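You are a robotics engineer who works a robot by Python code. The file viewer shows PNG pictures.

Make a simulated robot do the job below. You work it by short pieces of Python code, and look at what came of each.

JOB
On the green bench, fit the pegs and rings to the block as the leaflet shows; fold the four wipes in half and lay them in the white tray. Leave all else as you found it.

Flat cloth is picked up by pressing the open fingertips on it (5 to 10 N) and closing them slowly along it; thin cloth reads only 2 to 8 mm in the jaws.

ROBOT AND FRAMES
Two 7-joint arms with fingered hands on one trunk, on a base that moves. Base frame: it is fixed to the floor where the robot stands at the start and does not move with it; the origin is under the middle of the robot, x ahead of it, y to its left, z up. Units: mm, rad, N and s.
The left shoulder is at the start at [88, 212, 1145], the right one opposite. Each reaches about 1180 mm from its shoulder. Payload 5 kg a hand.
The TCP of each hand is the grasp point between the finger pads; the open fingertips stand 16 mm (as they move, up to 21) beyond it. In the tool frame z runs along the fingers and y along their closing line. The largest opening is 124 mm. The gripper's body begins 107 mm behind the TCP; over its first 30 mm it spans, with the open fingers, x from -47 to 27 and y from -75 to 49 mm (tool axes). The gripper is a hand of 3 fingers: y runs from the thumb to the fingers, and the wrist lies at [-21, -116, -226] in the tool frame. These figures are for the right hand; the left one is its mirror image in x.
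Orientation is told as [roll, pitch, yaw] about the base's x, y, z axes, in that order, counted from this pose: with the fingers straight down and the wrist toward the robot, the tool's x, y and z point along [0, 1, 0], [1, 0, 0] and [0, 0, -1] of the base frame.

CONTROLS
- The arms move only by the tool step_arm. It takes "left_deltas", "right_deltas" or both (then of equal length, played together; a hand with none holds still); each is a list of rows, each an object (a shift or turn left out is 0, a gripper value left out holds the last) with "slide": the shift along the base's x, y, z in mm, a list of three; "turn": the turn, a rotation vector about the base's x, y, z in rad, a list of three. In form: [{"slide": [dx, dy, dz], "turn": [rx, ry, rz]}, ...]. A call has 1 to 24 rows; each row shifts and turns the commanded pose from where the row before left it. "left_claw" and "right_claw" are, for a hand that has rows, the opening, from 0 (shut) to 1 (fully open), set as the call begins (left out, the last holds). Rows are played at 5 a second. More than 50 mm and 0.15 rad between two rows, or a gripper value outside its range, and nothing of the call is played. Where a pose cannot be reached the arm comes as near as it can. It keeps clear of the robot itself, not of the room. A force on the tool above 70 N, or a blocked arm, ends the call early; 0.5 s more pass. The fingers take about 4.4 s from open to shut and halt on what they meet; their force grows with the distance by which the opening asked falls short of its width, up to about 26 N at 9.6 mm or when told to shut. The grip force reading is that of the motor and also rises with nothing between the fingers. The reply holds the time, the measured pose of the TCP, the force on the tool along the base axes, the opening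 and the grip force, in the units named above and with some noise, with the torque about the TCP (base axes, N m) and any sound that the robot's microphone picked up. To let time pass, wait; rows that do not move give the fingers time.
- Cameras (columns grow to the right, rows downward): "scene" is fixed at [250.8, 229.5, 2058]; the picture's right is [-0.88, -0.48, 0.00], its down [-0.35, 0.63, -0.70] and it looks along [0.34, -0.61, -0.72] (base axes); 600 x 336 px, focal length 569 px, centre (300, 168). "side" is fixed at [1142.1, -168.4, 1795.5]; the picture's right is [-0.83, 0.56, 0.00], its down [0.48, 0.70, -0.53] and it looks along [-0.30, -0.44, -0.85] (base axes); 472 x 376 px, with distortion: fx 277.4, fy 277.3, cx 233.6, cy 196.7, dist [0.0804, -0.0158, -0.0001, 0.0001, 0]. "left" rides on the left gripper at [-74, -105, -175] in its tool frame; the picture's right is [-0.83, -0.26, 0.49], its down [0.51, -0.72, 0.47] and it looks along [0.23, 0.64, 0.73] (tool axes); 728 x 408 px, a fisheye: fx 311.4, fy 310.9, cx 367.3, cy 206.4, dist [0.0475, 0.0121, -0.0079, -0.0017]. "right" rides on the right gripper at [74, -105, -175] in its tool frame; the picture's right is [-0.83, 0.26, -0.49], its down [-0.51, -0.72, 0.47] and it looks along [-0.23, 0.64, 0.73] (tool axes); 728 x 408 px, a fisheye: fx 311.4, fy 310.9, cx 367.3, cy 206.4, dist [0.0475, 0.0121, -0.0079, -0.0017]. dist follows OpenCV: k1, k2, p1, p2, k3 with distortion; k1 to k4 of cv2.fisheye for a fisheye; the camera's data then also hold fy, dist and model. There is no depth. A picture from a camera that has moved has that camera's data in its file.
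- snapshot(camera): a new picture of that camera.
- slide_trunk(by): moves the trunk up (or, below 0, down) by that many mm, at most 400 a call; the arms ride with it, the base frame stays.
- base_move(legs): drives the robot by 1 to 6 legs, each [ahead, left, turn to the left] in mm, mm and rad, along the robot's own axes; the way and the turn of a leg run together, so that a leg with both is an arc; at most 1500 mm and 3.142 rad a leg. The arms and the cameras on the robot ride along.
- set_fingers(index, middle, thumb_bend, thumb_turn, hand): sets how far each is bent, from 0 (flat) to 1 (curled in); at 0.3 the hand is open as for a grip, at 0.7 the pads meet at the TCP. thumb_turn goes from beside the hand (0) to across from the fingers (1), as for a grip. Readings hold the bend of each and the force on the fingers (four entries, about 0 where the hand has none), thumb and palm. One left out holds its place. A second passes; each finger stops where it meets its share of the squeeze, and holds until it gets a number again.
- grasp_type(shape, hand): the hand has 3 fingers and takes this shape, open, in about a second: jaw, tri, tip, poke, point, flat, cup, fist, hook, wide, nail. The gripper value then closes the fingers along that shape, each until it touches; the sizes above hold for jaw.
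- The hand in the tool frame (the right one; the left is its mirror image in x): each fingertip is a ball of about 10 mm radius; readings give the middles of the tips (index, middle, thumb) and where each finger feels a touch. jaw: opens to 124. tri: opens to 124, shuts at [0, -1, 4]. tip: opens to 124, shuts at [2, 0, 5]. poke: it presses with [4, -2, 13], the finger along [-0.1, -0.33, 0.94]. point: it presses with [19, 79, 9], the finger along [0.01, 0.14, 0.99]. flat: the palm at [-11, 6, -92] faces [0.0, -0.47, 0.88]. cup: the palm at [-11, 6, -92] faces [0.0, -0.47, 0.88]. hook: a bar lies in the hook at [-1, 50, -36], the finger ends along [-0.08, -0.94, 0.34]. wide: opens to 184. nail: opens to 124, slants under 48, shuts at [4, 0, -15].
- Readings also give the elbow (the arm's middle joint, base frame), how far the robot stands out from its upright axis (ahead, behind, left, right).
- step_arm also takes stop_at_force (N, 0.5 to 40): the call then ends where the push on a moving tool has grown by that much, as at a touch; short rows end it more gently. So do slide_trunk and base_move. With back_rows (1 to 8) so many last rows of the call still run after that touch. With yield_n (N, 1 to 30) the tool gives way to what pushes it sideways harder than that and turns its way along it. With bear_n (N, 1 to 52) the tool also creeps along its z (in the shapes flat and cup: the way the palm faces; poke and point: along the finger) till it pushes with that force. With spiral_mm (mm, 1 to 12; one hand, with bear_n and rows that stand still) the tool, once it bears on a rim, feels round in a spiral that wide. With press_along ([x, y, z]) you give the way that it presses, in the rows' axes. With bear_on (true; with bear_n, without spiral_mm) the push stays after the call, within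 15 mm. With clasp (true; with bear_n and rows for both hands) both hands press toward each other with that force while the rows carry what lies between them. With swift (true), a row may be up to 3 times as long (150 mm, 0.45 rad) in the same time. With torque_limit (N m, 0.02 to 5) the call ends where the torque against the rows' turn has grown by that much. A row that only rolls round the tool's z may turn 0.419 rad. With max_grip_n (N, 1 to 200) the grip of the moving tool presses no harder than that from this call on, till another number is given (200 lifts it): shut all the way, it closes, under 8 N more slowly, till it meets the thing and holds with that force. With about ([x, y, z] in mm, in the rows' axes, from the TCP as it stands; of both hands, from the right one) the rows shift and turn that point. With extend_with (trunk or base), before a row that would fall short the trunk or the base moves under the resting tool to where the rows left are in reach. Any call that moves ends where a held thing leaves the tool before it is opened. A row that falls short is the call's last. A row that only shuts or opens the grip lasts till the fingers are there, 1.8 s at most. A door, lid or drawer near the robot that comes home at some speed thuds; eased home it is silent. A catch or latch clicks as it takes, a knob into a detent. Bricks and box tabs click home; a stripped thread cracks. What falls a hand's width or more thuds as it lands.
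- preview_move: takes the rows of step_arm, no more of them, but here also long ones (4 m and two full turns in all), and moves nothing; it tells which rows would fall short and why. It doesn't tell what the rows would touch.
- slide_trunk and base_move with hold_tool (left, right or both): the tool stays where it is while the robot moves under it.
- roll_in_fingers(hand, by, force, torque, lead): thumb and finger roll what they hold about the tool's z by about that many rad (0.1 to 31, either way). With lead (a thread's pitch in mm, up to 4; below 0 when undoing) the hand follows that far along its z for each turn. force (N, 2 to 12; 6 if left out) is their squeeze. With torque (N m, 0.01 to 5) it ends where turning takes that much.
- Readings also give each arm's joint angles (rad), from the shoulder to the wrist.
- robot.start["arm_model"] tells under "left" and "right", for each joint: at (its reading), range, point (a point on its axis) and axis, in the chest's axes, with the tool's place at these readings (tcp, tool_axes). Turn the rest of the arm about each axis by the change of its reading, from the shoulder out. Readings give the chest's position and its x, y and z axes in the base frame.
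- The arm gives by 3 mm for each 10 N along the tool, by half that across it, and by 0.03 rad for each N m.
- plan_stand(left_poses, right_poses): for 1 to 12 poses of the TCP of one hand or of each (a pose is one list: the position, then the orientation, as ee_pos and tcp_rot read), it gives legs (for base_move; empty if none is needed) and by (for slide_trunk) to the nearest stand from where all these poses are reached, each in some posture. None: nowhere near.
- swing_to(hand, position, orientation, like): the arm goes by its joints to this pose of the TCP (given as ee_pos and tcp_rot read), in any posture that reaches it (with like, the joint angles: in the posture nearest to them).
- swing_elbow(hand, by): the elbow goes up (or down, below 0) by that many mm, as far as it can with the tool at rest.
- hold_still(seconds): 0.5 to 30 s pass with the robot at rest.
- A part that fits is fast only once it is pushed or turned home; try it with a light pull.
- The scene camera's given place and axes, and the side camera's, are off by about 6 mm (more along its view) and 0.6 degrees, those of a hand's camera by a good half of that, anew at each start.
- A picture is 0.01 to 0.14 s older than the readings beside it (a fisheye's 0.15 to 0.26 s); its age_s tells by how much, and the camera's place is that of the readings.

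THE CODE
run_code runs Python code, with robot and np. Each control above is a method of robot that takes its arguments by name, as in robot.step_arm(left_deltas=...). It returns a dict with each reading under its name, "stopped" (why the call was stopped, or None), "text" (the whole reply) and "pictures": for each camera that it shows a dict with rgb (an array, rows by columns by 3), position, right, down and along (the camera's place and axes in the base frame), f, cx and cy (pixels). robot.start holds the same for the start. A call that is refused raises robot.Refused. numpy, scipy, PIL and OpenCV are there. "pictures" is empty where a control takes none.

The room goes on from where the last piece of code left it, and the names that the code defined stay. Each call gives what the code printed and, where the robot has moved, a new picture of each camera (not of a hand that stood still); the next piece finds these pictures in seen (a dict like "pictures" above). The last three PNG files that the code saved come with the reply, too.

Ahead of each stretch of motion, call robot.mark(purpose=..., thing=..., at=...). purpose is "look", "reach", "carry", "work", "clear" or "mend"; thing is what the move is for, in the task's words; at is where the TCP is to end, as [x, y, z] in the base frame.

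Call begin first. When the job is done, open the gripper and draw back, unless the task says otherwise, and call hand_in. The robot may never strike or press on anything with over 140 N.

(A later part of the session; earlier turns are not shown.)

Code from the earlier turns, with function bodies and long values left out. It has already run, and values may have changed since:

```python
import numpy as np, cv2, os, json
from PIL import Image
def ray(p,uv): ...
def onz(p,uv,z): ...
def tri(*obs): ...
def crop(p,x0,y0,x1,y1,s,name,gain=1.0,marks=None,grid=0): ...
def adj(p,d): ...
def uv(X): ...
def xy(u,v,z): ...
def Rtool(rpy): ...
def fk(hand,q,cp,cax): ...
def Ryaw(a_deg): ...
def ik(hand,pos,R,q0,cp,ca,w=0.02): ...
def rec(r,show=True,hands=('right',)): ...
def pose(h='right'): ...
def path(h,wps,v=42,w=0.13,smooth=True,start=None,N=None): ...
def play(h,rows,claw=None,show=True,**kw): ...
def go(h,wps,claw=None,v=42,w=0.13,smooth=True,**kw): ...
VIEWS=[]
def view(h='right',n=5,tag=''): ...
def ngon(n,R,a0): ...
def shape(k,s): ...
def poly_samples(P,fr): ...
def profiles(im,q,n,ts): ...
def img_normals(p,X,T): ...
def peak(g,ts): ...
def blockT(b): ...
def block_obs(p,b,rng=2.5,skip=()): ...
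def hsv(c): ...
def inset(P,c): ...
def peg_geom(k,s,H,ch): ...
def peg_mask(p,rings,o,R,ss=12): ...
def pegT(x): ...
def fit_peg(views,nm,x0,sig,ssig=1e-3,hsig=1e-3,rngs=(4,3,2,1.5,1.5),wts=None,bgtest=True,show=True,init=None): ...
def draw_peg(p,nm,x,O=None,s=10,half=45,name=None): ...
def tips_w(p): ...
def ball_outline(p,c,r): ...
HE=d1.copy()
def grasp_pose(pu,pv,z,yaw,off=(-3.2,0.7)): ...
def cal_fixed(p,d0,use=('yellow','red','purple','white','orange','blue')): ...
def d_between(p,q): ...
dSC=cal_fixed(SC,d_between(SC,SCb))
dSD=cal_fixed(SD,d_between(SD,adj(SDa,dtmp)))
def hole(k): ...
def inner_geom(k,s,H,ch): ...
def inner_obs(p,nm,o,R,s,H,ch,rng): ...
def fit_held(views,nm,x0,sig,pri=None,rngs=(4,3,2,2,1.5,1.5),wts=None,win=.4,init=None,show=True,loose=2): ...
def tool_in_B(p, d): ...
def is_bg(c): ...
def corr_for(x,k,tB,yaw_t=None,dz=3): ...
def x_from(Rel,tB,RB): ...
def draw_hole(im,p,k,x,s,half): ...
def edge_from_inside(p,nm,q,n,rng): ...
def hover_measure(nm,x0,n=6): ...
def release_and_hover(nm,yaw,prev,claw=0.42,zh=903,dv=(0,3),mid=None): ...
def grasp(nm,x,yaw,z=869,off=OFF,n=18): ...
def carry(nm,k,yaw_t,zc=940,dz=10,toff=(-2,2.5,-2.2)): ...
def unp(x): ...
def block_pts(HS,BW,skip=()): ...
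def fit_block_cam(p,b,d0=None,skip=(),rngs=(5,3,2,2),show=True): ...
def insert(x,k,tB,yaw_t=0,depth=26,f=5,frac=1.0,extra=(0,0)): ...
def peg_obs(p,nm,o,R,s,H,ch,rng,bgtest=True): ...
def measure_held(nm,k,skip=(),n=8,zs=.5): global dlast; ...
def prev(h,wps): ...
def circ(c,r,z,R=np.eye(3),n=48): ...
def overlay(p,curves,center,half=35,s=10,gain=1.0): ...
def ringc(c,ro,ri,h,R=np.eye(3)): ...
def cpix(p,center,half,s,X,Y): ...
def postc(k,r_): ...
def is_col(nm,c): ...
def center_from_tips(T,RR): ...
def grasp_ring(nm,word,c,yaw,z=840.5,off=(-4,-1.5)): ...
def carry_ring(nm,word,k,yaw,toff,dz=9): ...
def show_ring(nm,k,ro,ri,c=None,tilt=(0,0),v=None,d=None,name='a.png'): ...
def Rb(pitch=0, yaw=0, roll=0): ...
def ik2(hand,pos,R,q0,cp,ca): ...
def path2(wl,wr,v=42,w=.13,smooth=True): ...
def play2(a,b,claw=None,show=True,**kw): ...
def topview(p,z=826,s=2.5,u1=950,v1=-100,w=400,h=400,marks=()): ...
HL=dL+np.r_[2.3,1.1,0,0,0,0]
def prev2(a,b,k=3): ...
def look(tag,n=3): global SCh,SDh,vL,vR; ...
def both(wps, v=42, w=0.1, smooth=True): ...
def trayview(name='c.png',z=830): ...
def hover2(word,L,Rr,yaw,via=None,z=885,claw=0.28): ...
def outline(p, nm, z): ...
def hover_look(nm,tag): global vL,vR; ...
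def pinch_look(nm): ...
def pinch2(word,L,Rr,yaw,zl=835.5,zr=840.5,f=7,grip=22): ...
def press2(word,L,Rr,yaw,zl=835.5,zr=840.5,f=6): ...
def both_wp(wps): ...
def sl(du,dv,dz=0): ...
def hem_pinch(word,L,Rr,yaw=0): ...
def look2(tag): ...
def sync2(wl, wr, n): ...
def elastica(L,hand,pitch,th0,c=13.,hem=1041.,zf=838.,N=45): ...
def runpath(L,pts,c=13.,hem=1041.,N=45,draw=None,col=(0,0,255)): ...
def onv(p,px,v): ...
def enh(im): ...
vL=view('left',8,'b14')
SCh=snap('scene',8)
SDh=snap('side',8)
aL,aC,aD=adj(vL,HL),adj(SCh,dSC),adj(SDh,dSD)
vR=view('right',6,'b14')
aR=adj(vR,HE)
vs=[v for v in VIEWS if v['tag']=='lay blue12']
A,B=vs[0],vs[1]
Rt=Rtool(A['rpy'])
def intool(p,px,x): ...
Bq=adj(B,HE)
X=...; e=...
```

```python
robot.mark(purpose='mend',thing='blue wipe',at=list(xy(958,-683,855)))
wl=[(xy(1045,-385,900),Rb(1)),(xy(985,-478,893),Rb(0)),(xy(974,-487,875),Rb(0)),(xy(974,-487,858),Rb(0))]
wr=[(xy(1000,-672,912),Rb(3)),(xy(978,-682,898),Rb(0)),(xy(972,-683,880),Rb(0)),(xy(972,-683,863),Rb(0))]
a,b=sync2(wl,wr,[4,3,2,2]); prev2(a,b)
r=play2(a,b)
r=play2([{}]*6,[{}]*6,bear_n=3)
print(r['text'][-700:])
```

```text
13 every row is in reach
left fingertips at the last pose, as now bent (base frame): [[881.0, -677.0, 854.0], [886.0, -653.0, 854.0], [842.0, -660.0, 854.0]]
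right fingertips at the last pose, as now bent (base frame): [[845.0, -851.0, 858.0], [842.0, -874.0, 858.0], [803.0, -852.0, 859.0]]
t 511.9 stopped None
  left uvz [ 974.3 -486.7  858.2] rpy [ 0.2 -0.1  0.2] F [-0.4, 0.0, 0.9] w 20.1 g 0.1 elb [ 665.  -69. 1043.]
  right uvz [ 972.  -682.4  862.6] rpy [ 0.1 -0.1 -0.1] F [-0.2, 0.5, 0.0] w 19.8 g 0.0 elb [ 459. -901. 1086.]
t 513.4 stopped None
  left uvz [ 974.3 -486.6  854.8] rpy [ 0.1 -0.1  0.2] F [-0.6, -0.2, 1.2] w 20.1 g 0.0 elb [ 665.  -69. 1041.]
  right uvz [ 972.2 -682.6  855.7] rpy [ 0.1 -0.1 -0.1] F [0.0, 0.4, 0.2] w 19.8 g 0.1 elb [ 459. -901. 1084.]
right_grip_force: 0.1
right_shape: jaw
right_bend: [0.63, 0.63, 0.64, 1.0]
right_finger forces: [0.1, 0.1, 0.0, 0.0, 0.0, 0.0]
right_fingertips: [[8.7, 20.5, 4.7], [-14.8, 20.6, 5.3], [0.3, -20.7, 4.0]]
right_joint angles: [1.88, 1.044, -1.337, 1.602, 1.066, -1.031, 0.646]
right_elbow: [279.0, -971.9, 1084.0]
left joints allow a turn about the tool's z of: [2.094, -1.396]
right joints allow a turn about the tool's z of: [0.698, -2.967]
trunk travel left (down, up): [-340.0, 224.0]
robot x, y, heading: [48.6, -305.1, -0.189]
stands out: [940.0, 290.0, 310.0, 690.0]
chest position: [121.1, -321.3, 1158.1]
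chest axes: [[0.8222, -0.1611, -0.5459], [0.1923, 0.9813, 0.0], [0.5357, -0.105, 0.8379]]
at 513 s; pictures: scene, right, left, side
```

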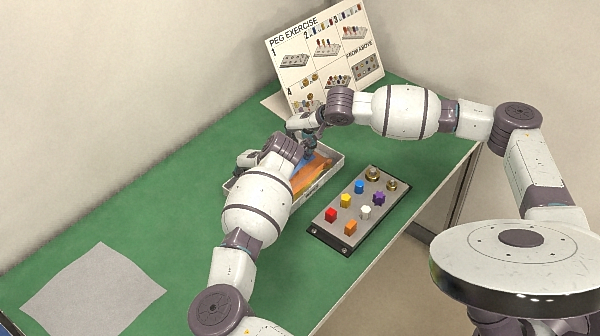

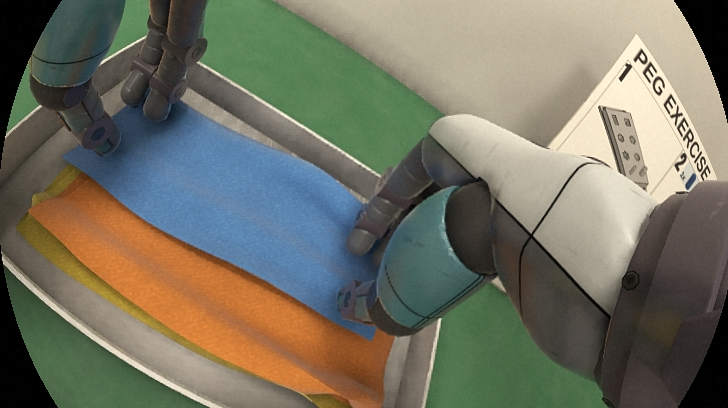

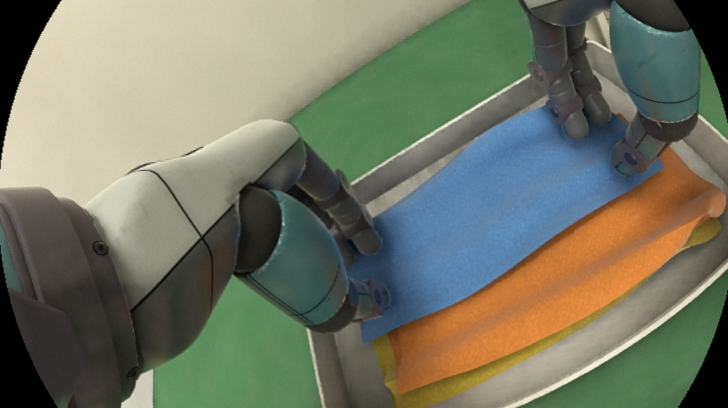

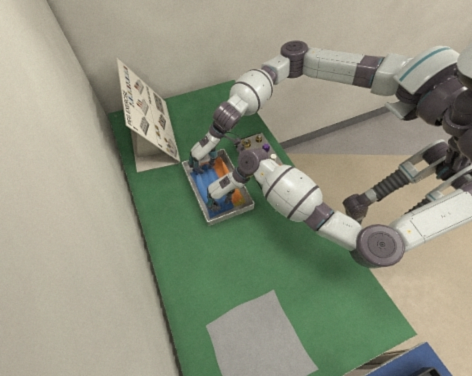

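```python
r=play2([dict(slide=[0,0,-1])]*3+[{}]*4,[dict(slide=[0,0,-.4])]*3+[{}]*4,bear_n=4)
print(r['left_finger forces'],r['right_finger forces'])
ZL,ZR=pose('left')[0][2],pose('right')[0][2]
if r['left_contact_force'][2]>3 and r['right_contact_force'][2]>2:
    rows=[dict(slide=sl(-x,0)) for x in (2,3,4,4,3)]
    r=play2(rows,rows,bear_n=4)
look2('shift')
```

```text
t 515.3 stopped None
  left uvz [ 974.3 -486.9  848.9] rpy [ 0.1 -0.1  0.2] F [-0.1, -0.2, 1.6] w 20.1 g 0.0 elb [ 665.  -71. 1038.]
  right uvz [ 972.2 -682.5  849.4] rpy [ 0.  -0.2 -0.1] F [0.1, -0.1, 4.1] w 23.1 g 0.6 elb [ 459. -900. 1081.]
[0.0, 0.0, 0.0, 0.1, 0.0, 0.0] [0.0, 0.0, 0.0, 0.0, 0.0, 0.0]
at 515 s; pictures: scene, right, left, side, b.png, a.png, c.png
```

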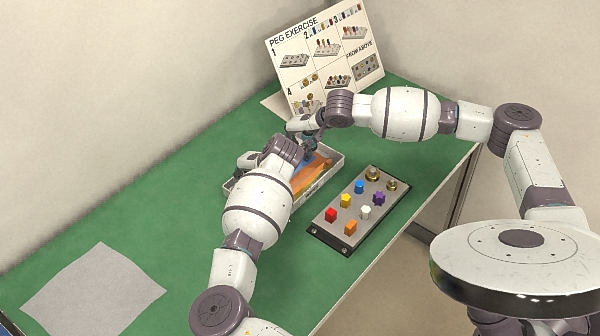

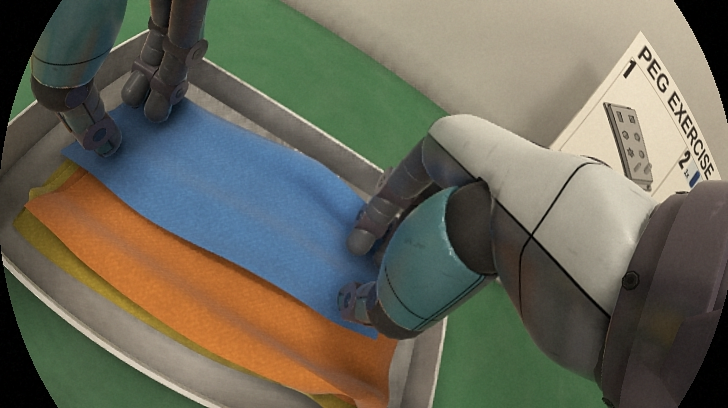

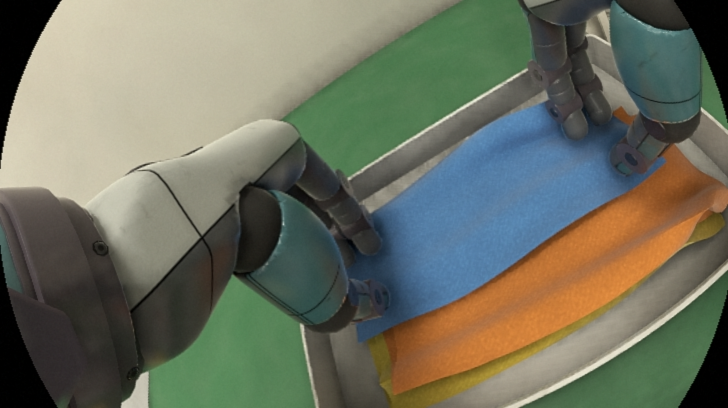

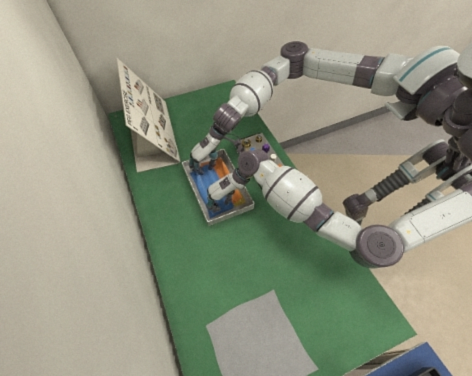

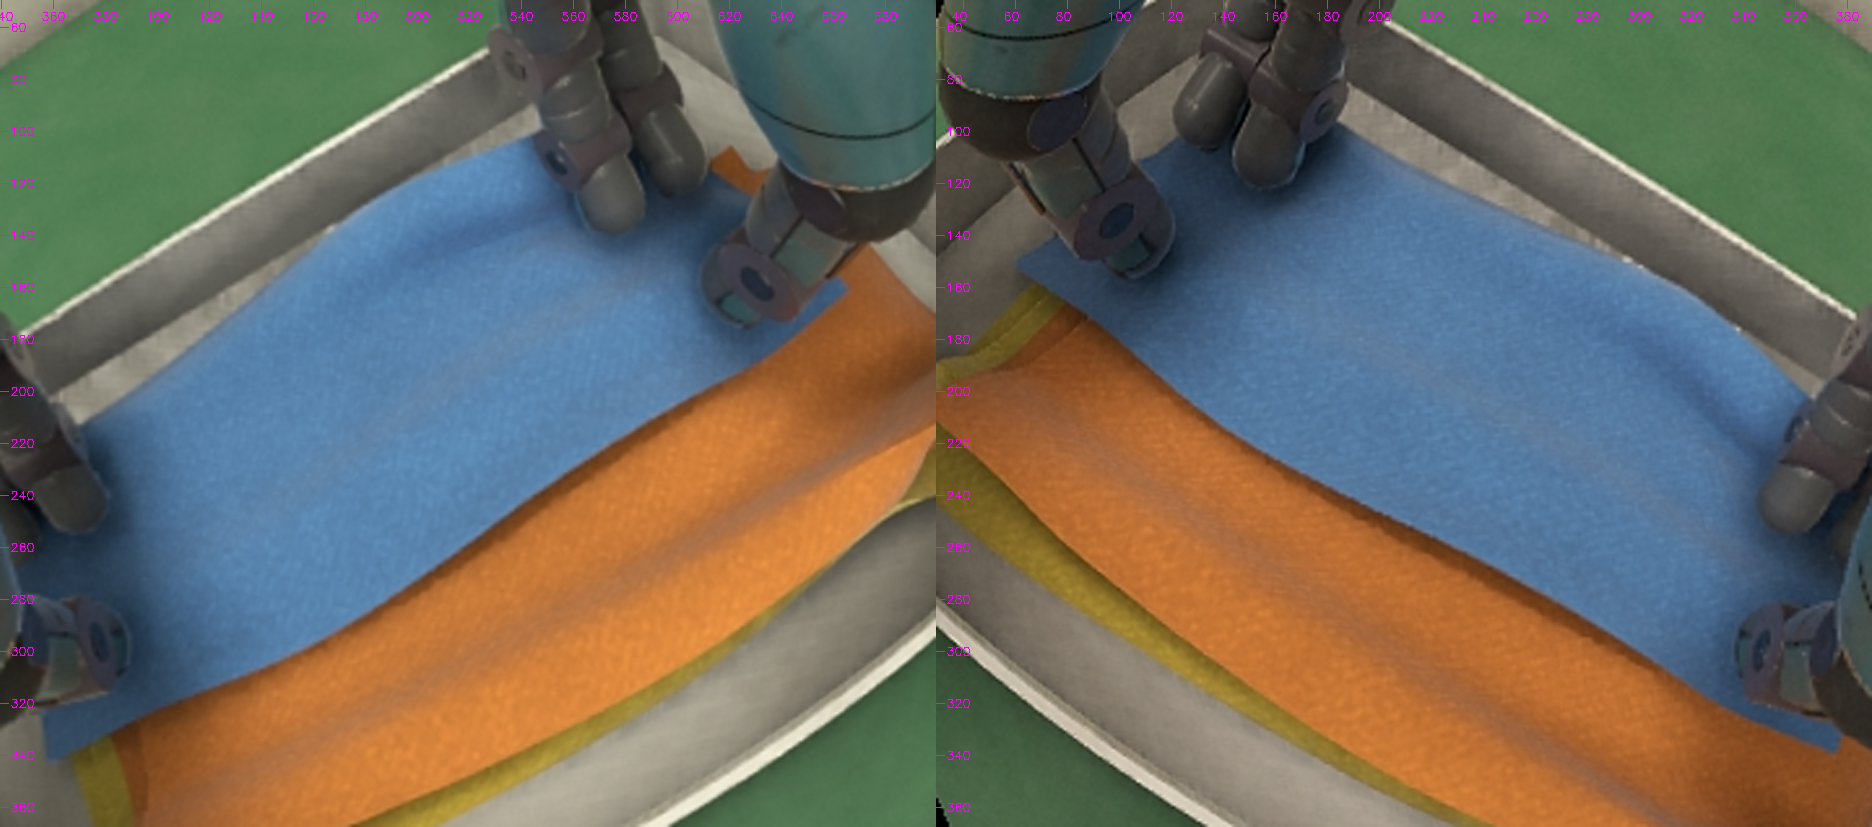

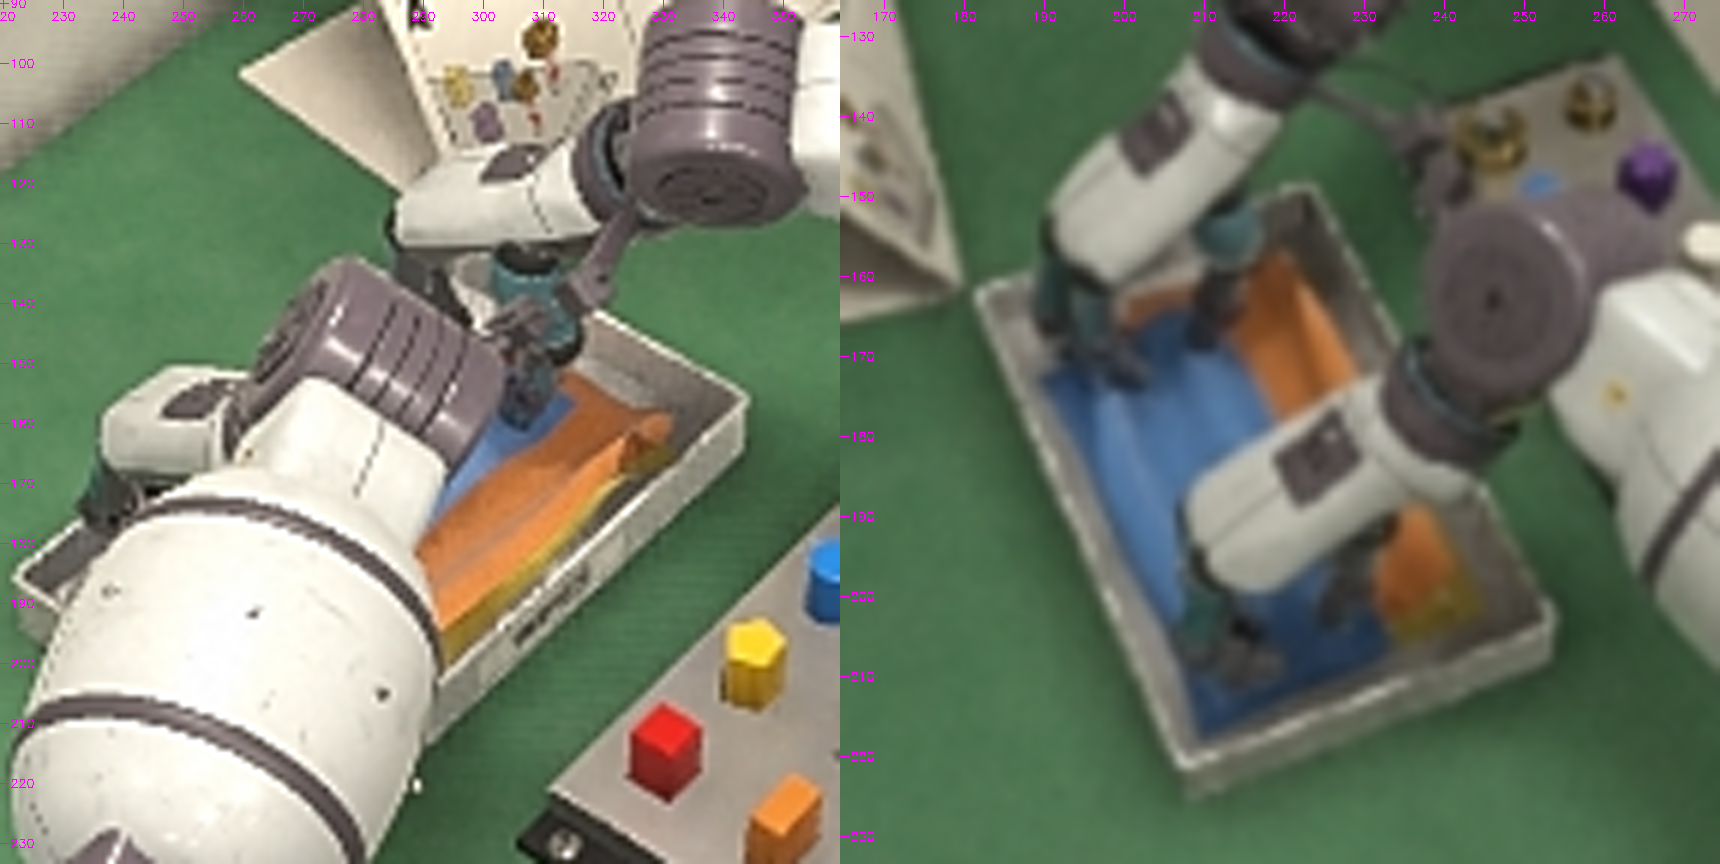

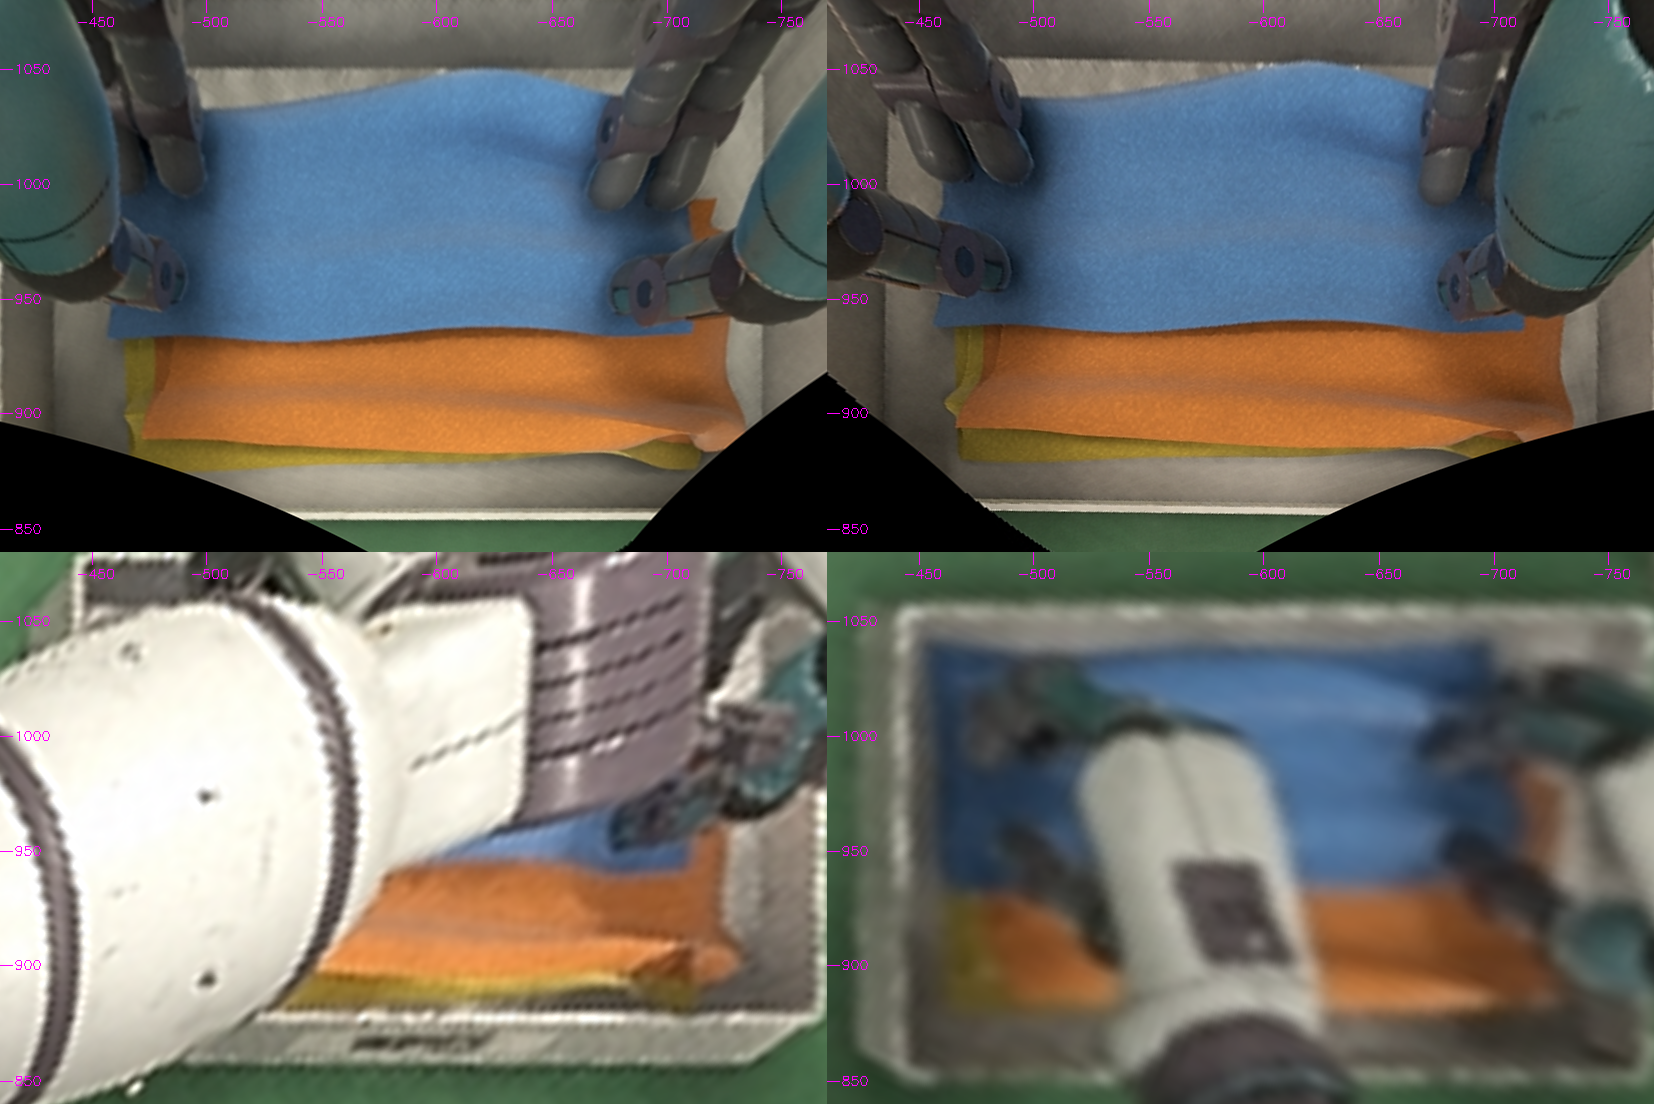

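```python
r=play2([dict(slide=[0,0,-1])]*3+[{}]*3,[{}]*6,bear_n=4)
ZL,ZR=pose('left')[0][2],pose('right')[0][2]
if r['left_contact_force'][2]>3 and r['right_contact_force'][2]>2:
    rows=[dict(slide=sl(-x,0)) for x in (2,3,4,4,3)]
    r=play2(rows,rows,bear_n=4)
look2('shift')
```

```text
t 517.0 stopped None
  left uvz [ 973.6 -487.   845.3] rpy [ 0.1 -0.1  0.2] F [-0.1, 0.1, 3.0] w 21.9 g 0.1 elb [ 663.  -70. 1035.]
  right uvz [ 972.5 -682.3  849.1] rpy [ 0.  -0.3 -0.1] F [0.9, -0.6, 5.7] w 16.5 g 0.5 elb [ 459. -900. 1080.]
at 517 s; pictures: scene, right, left, side, b.png, a.png, c.png
```

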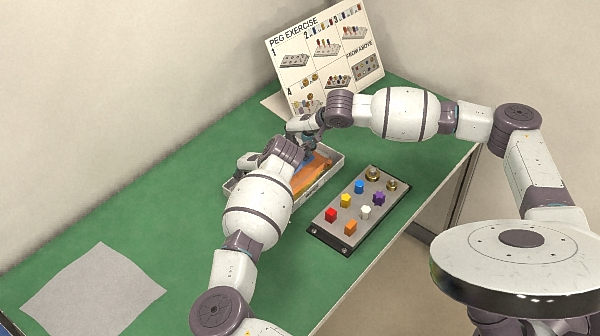

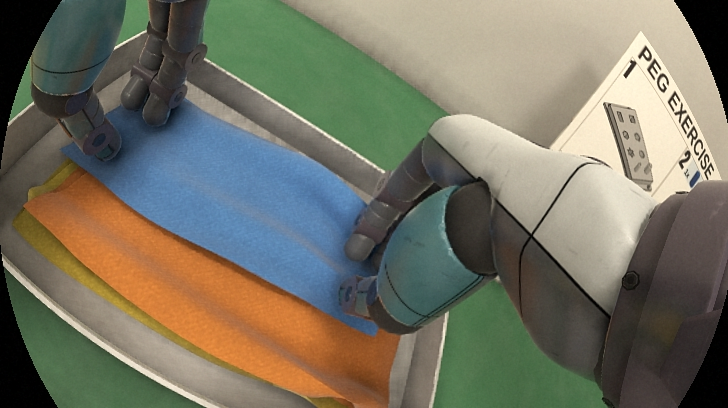

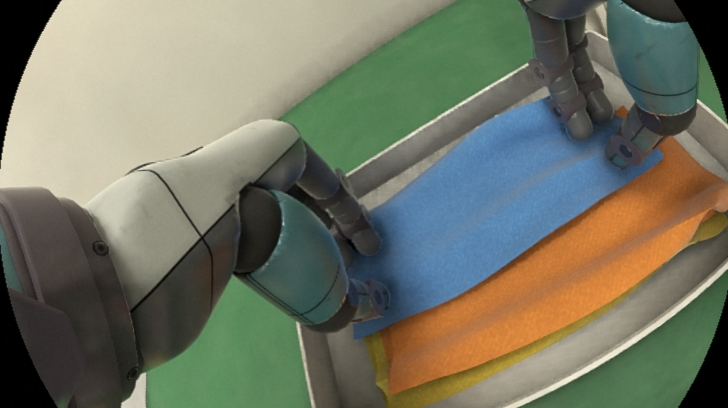

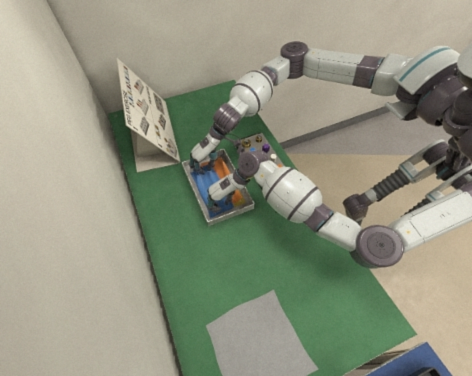

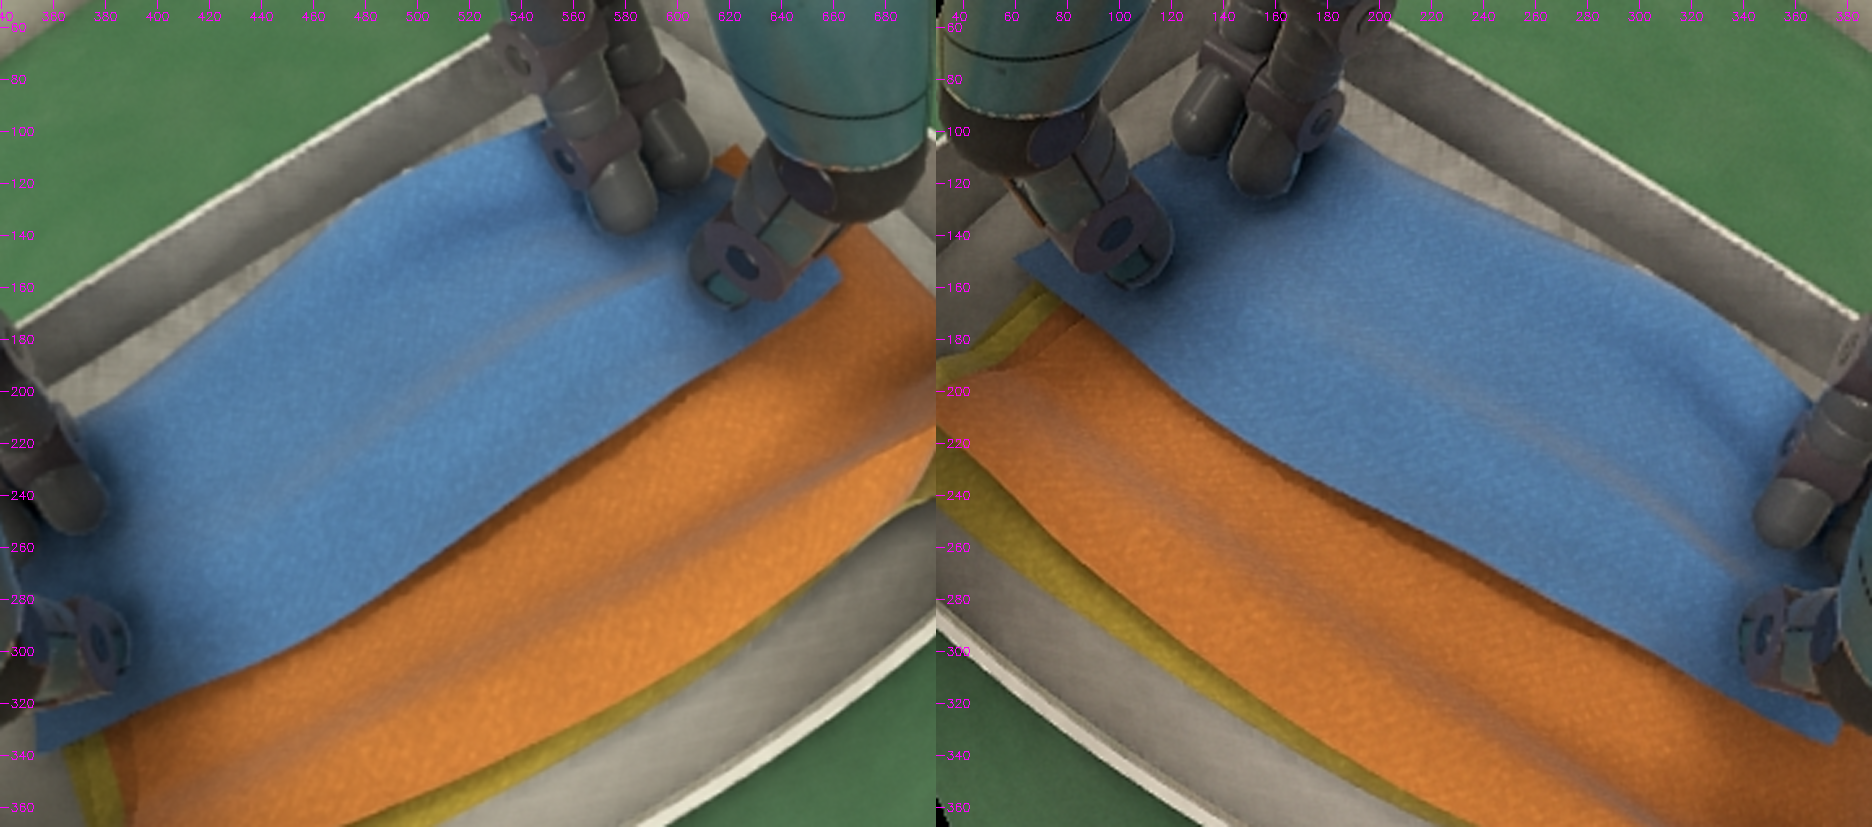

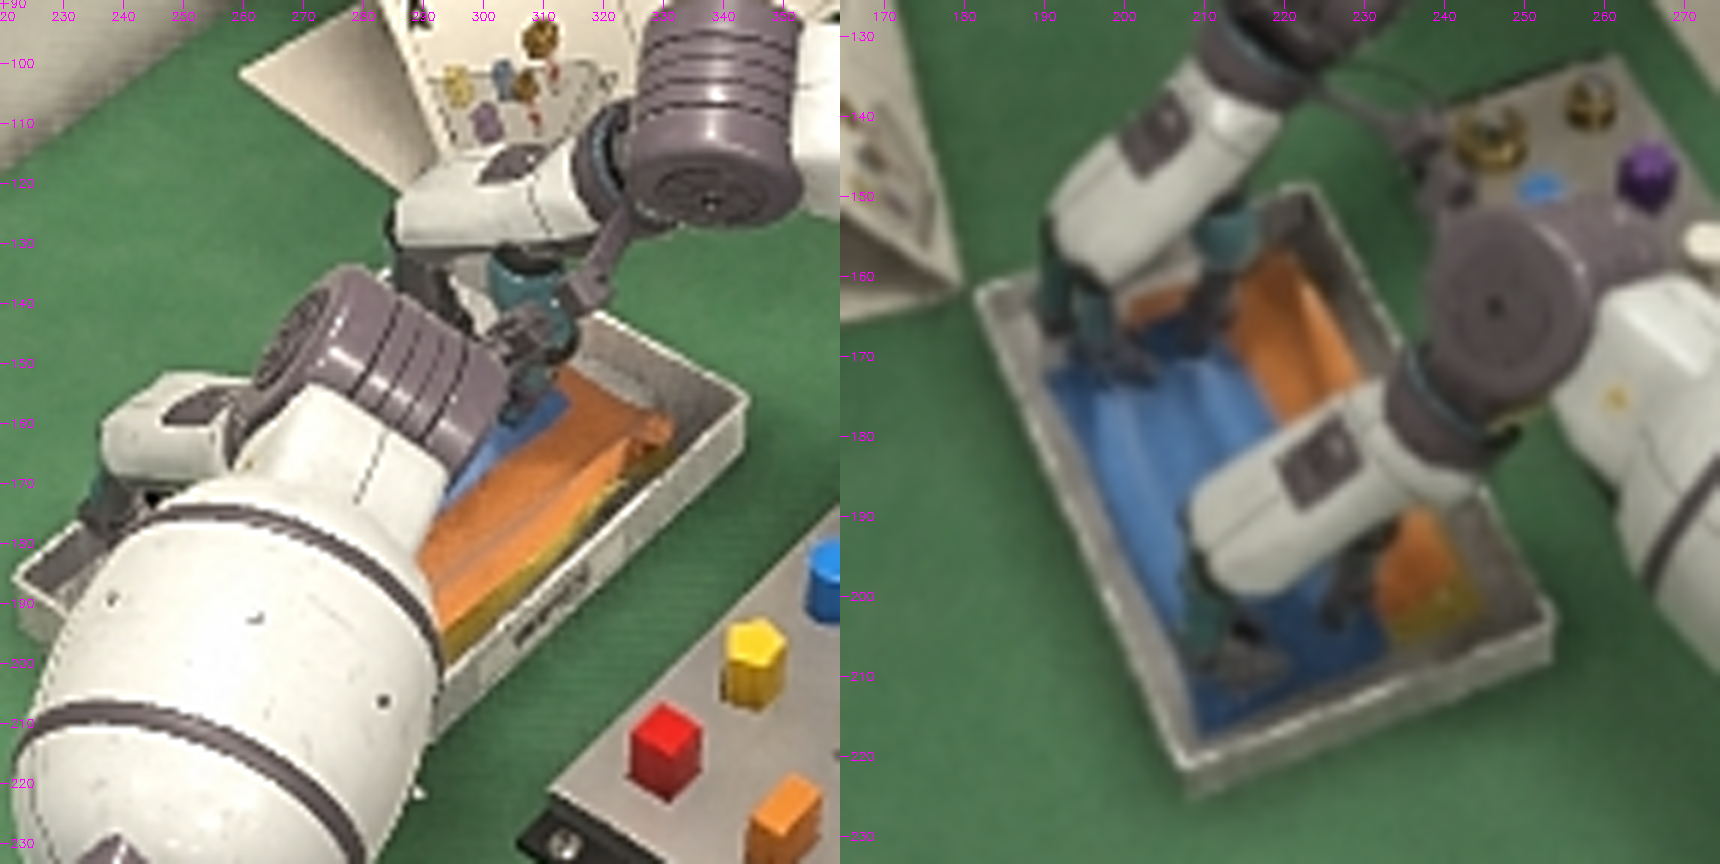

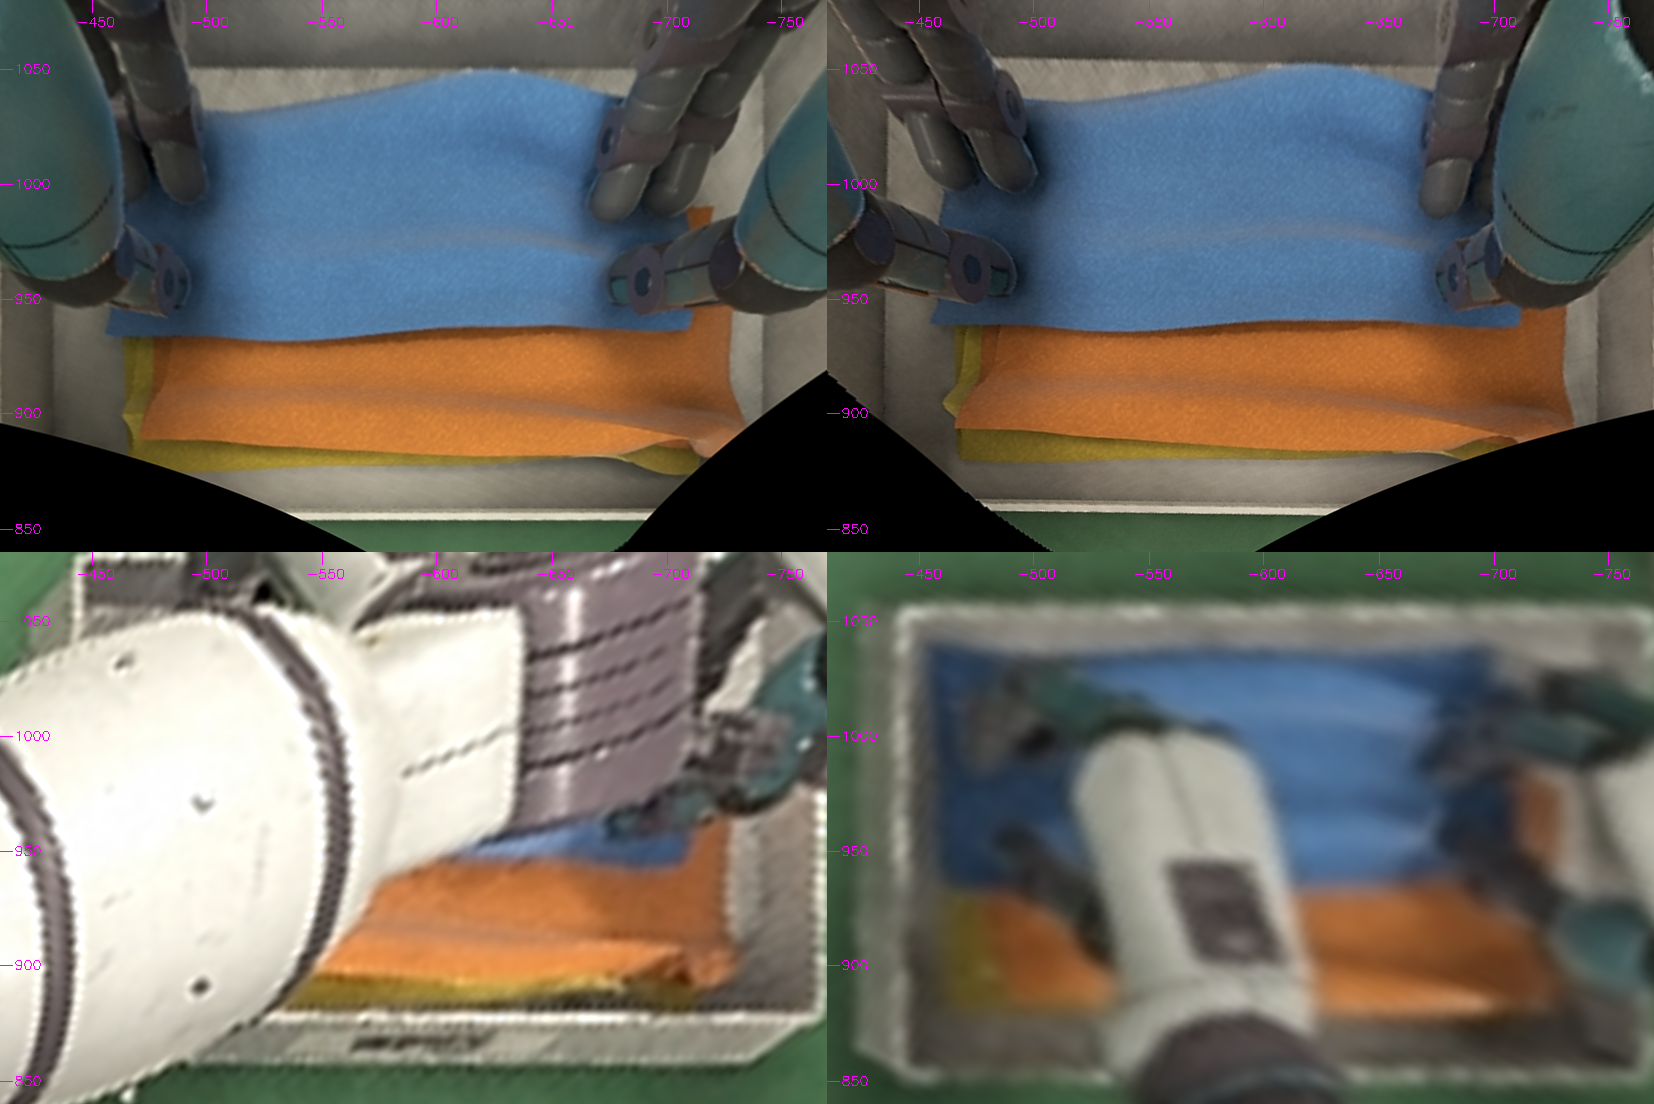

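```python
a=[dict(slide=sl(-x,0,dz)) for x,dz in ((1,-.8),(3,-.3),(4,0),(4,0),(3,0),(1,0))]
b=[dict(slide=sl(-x,0,dz)) for x,dz in ((1,.4),(3,0),(4,0),(4,0),(3,0),(1,0))]
r=play2(a,b)
look2('shift')
```

```text
t 518.7 stopped None
  left uvz [ 958.  -486.9  844.9] rpy [ 0.  -0.3  0.2] F [0.5, -0.3, 4.4] w 21.9 g 0.0 elb [ 662.  -63. 1031.]
  right uvz [ 957.3 -681.7  849.4] rpy [ 0.  -0.4 -0.1] F [1.1, -0.1, 4.2] w 16.5 g 0.3 elb [ 447. -907. 1081.]
at 519 s; pictures: scene, right, left, side, b.png, a.png, c.png
```

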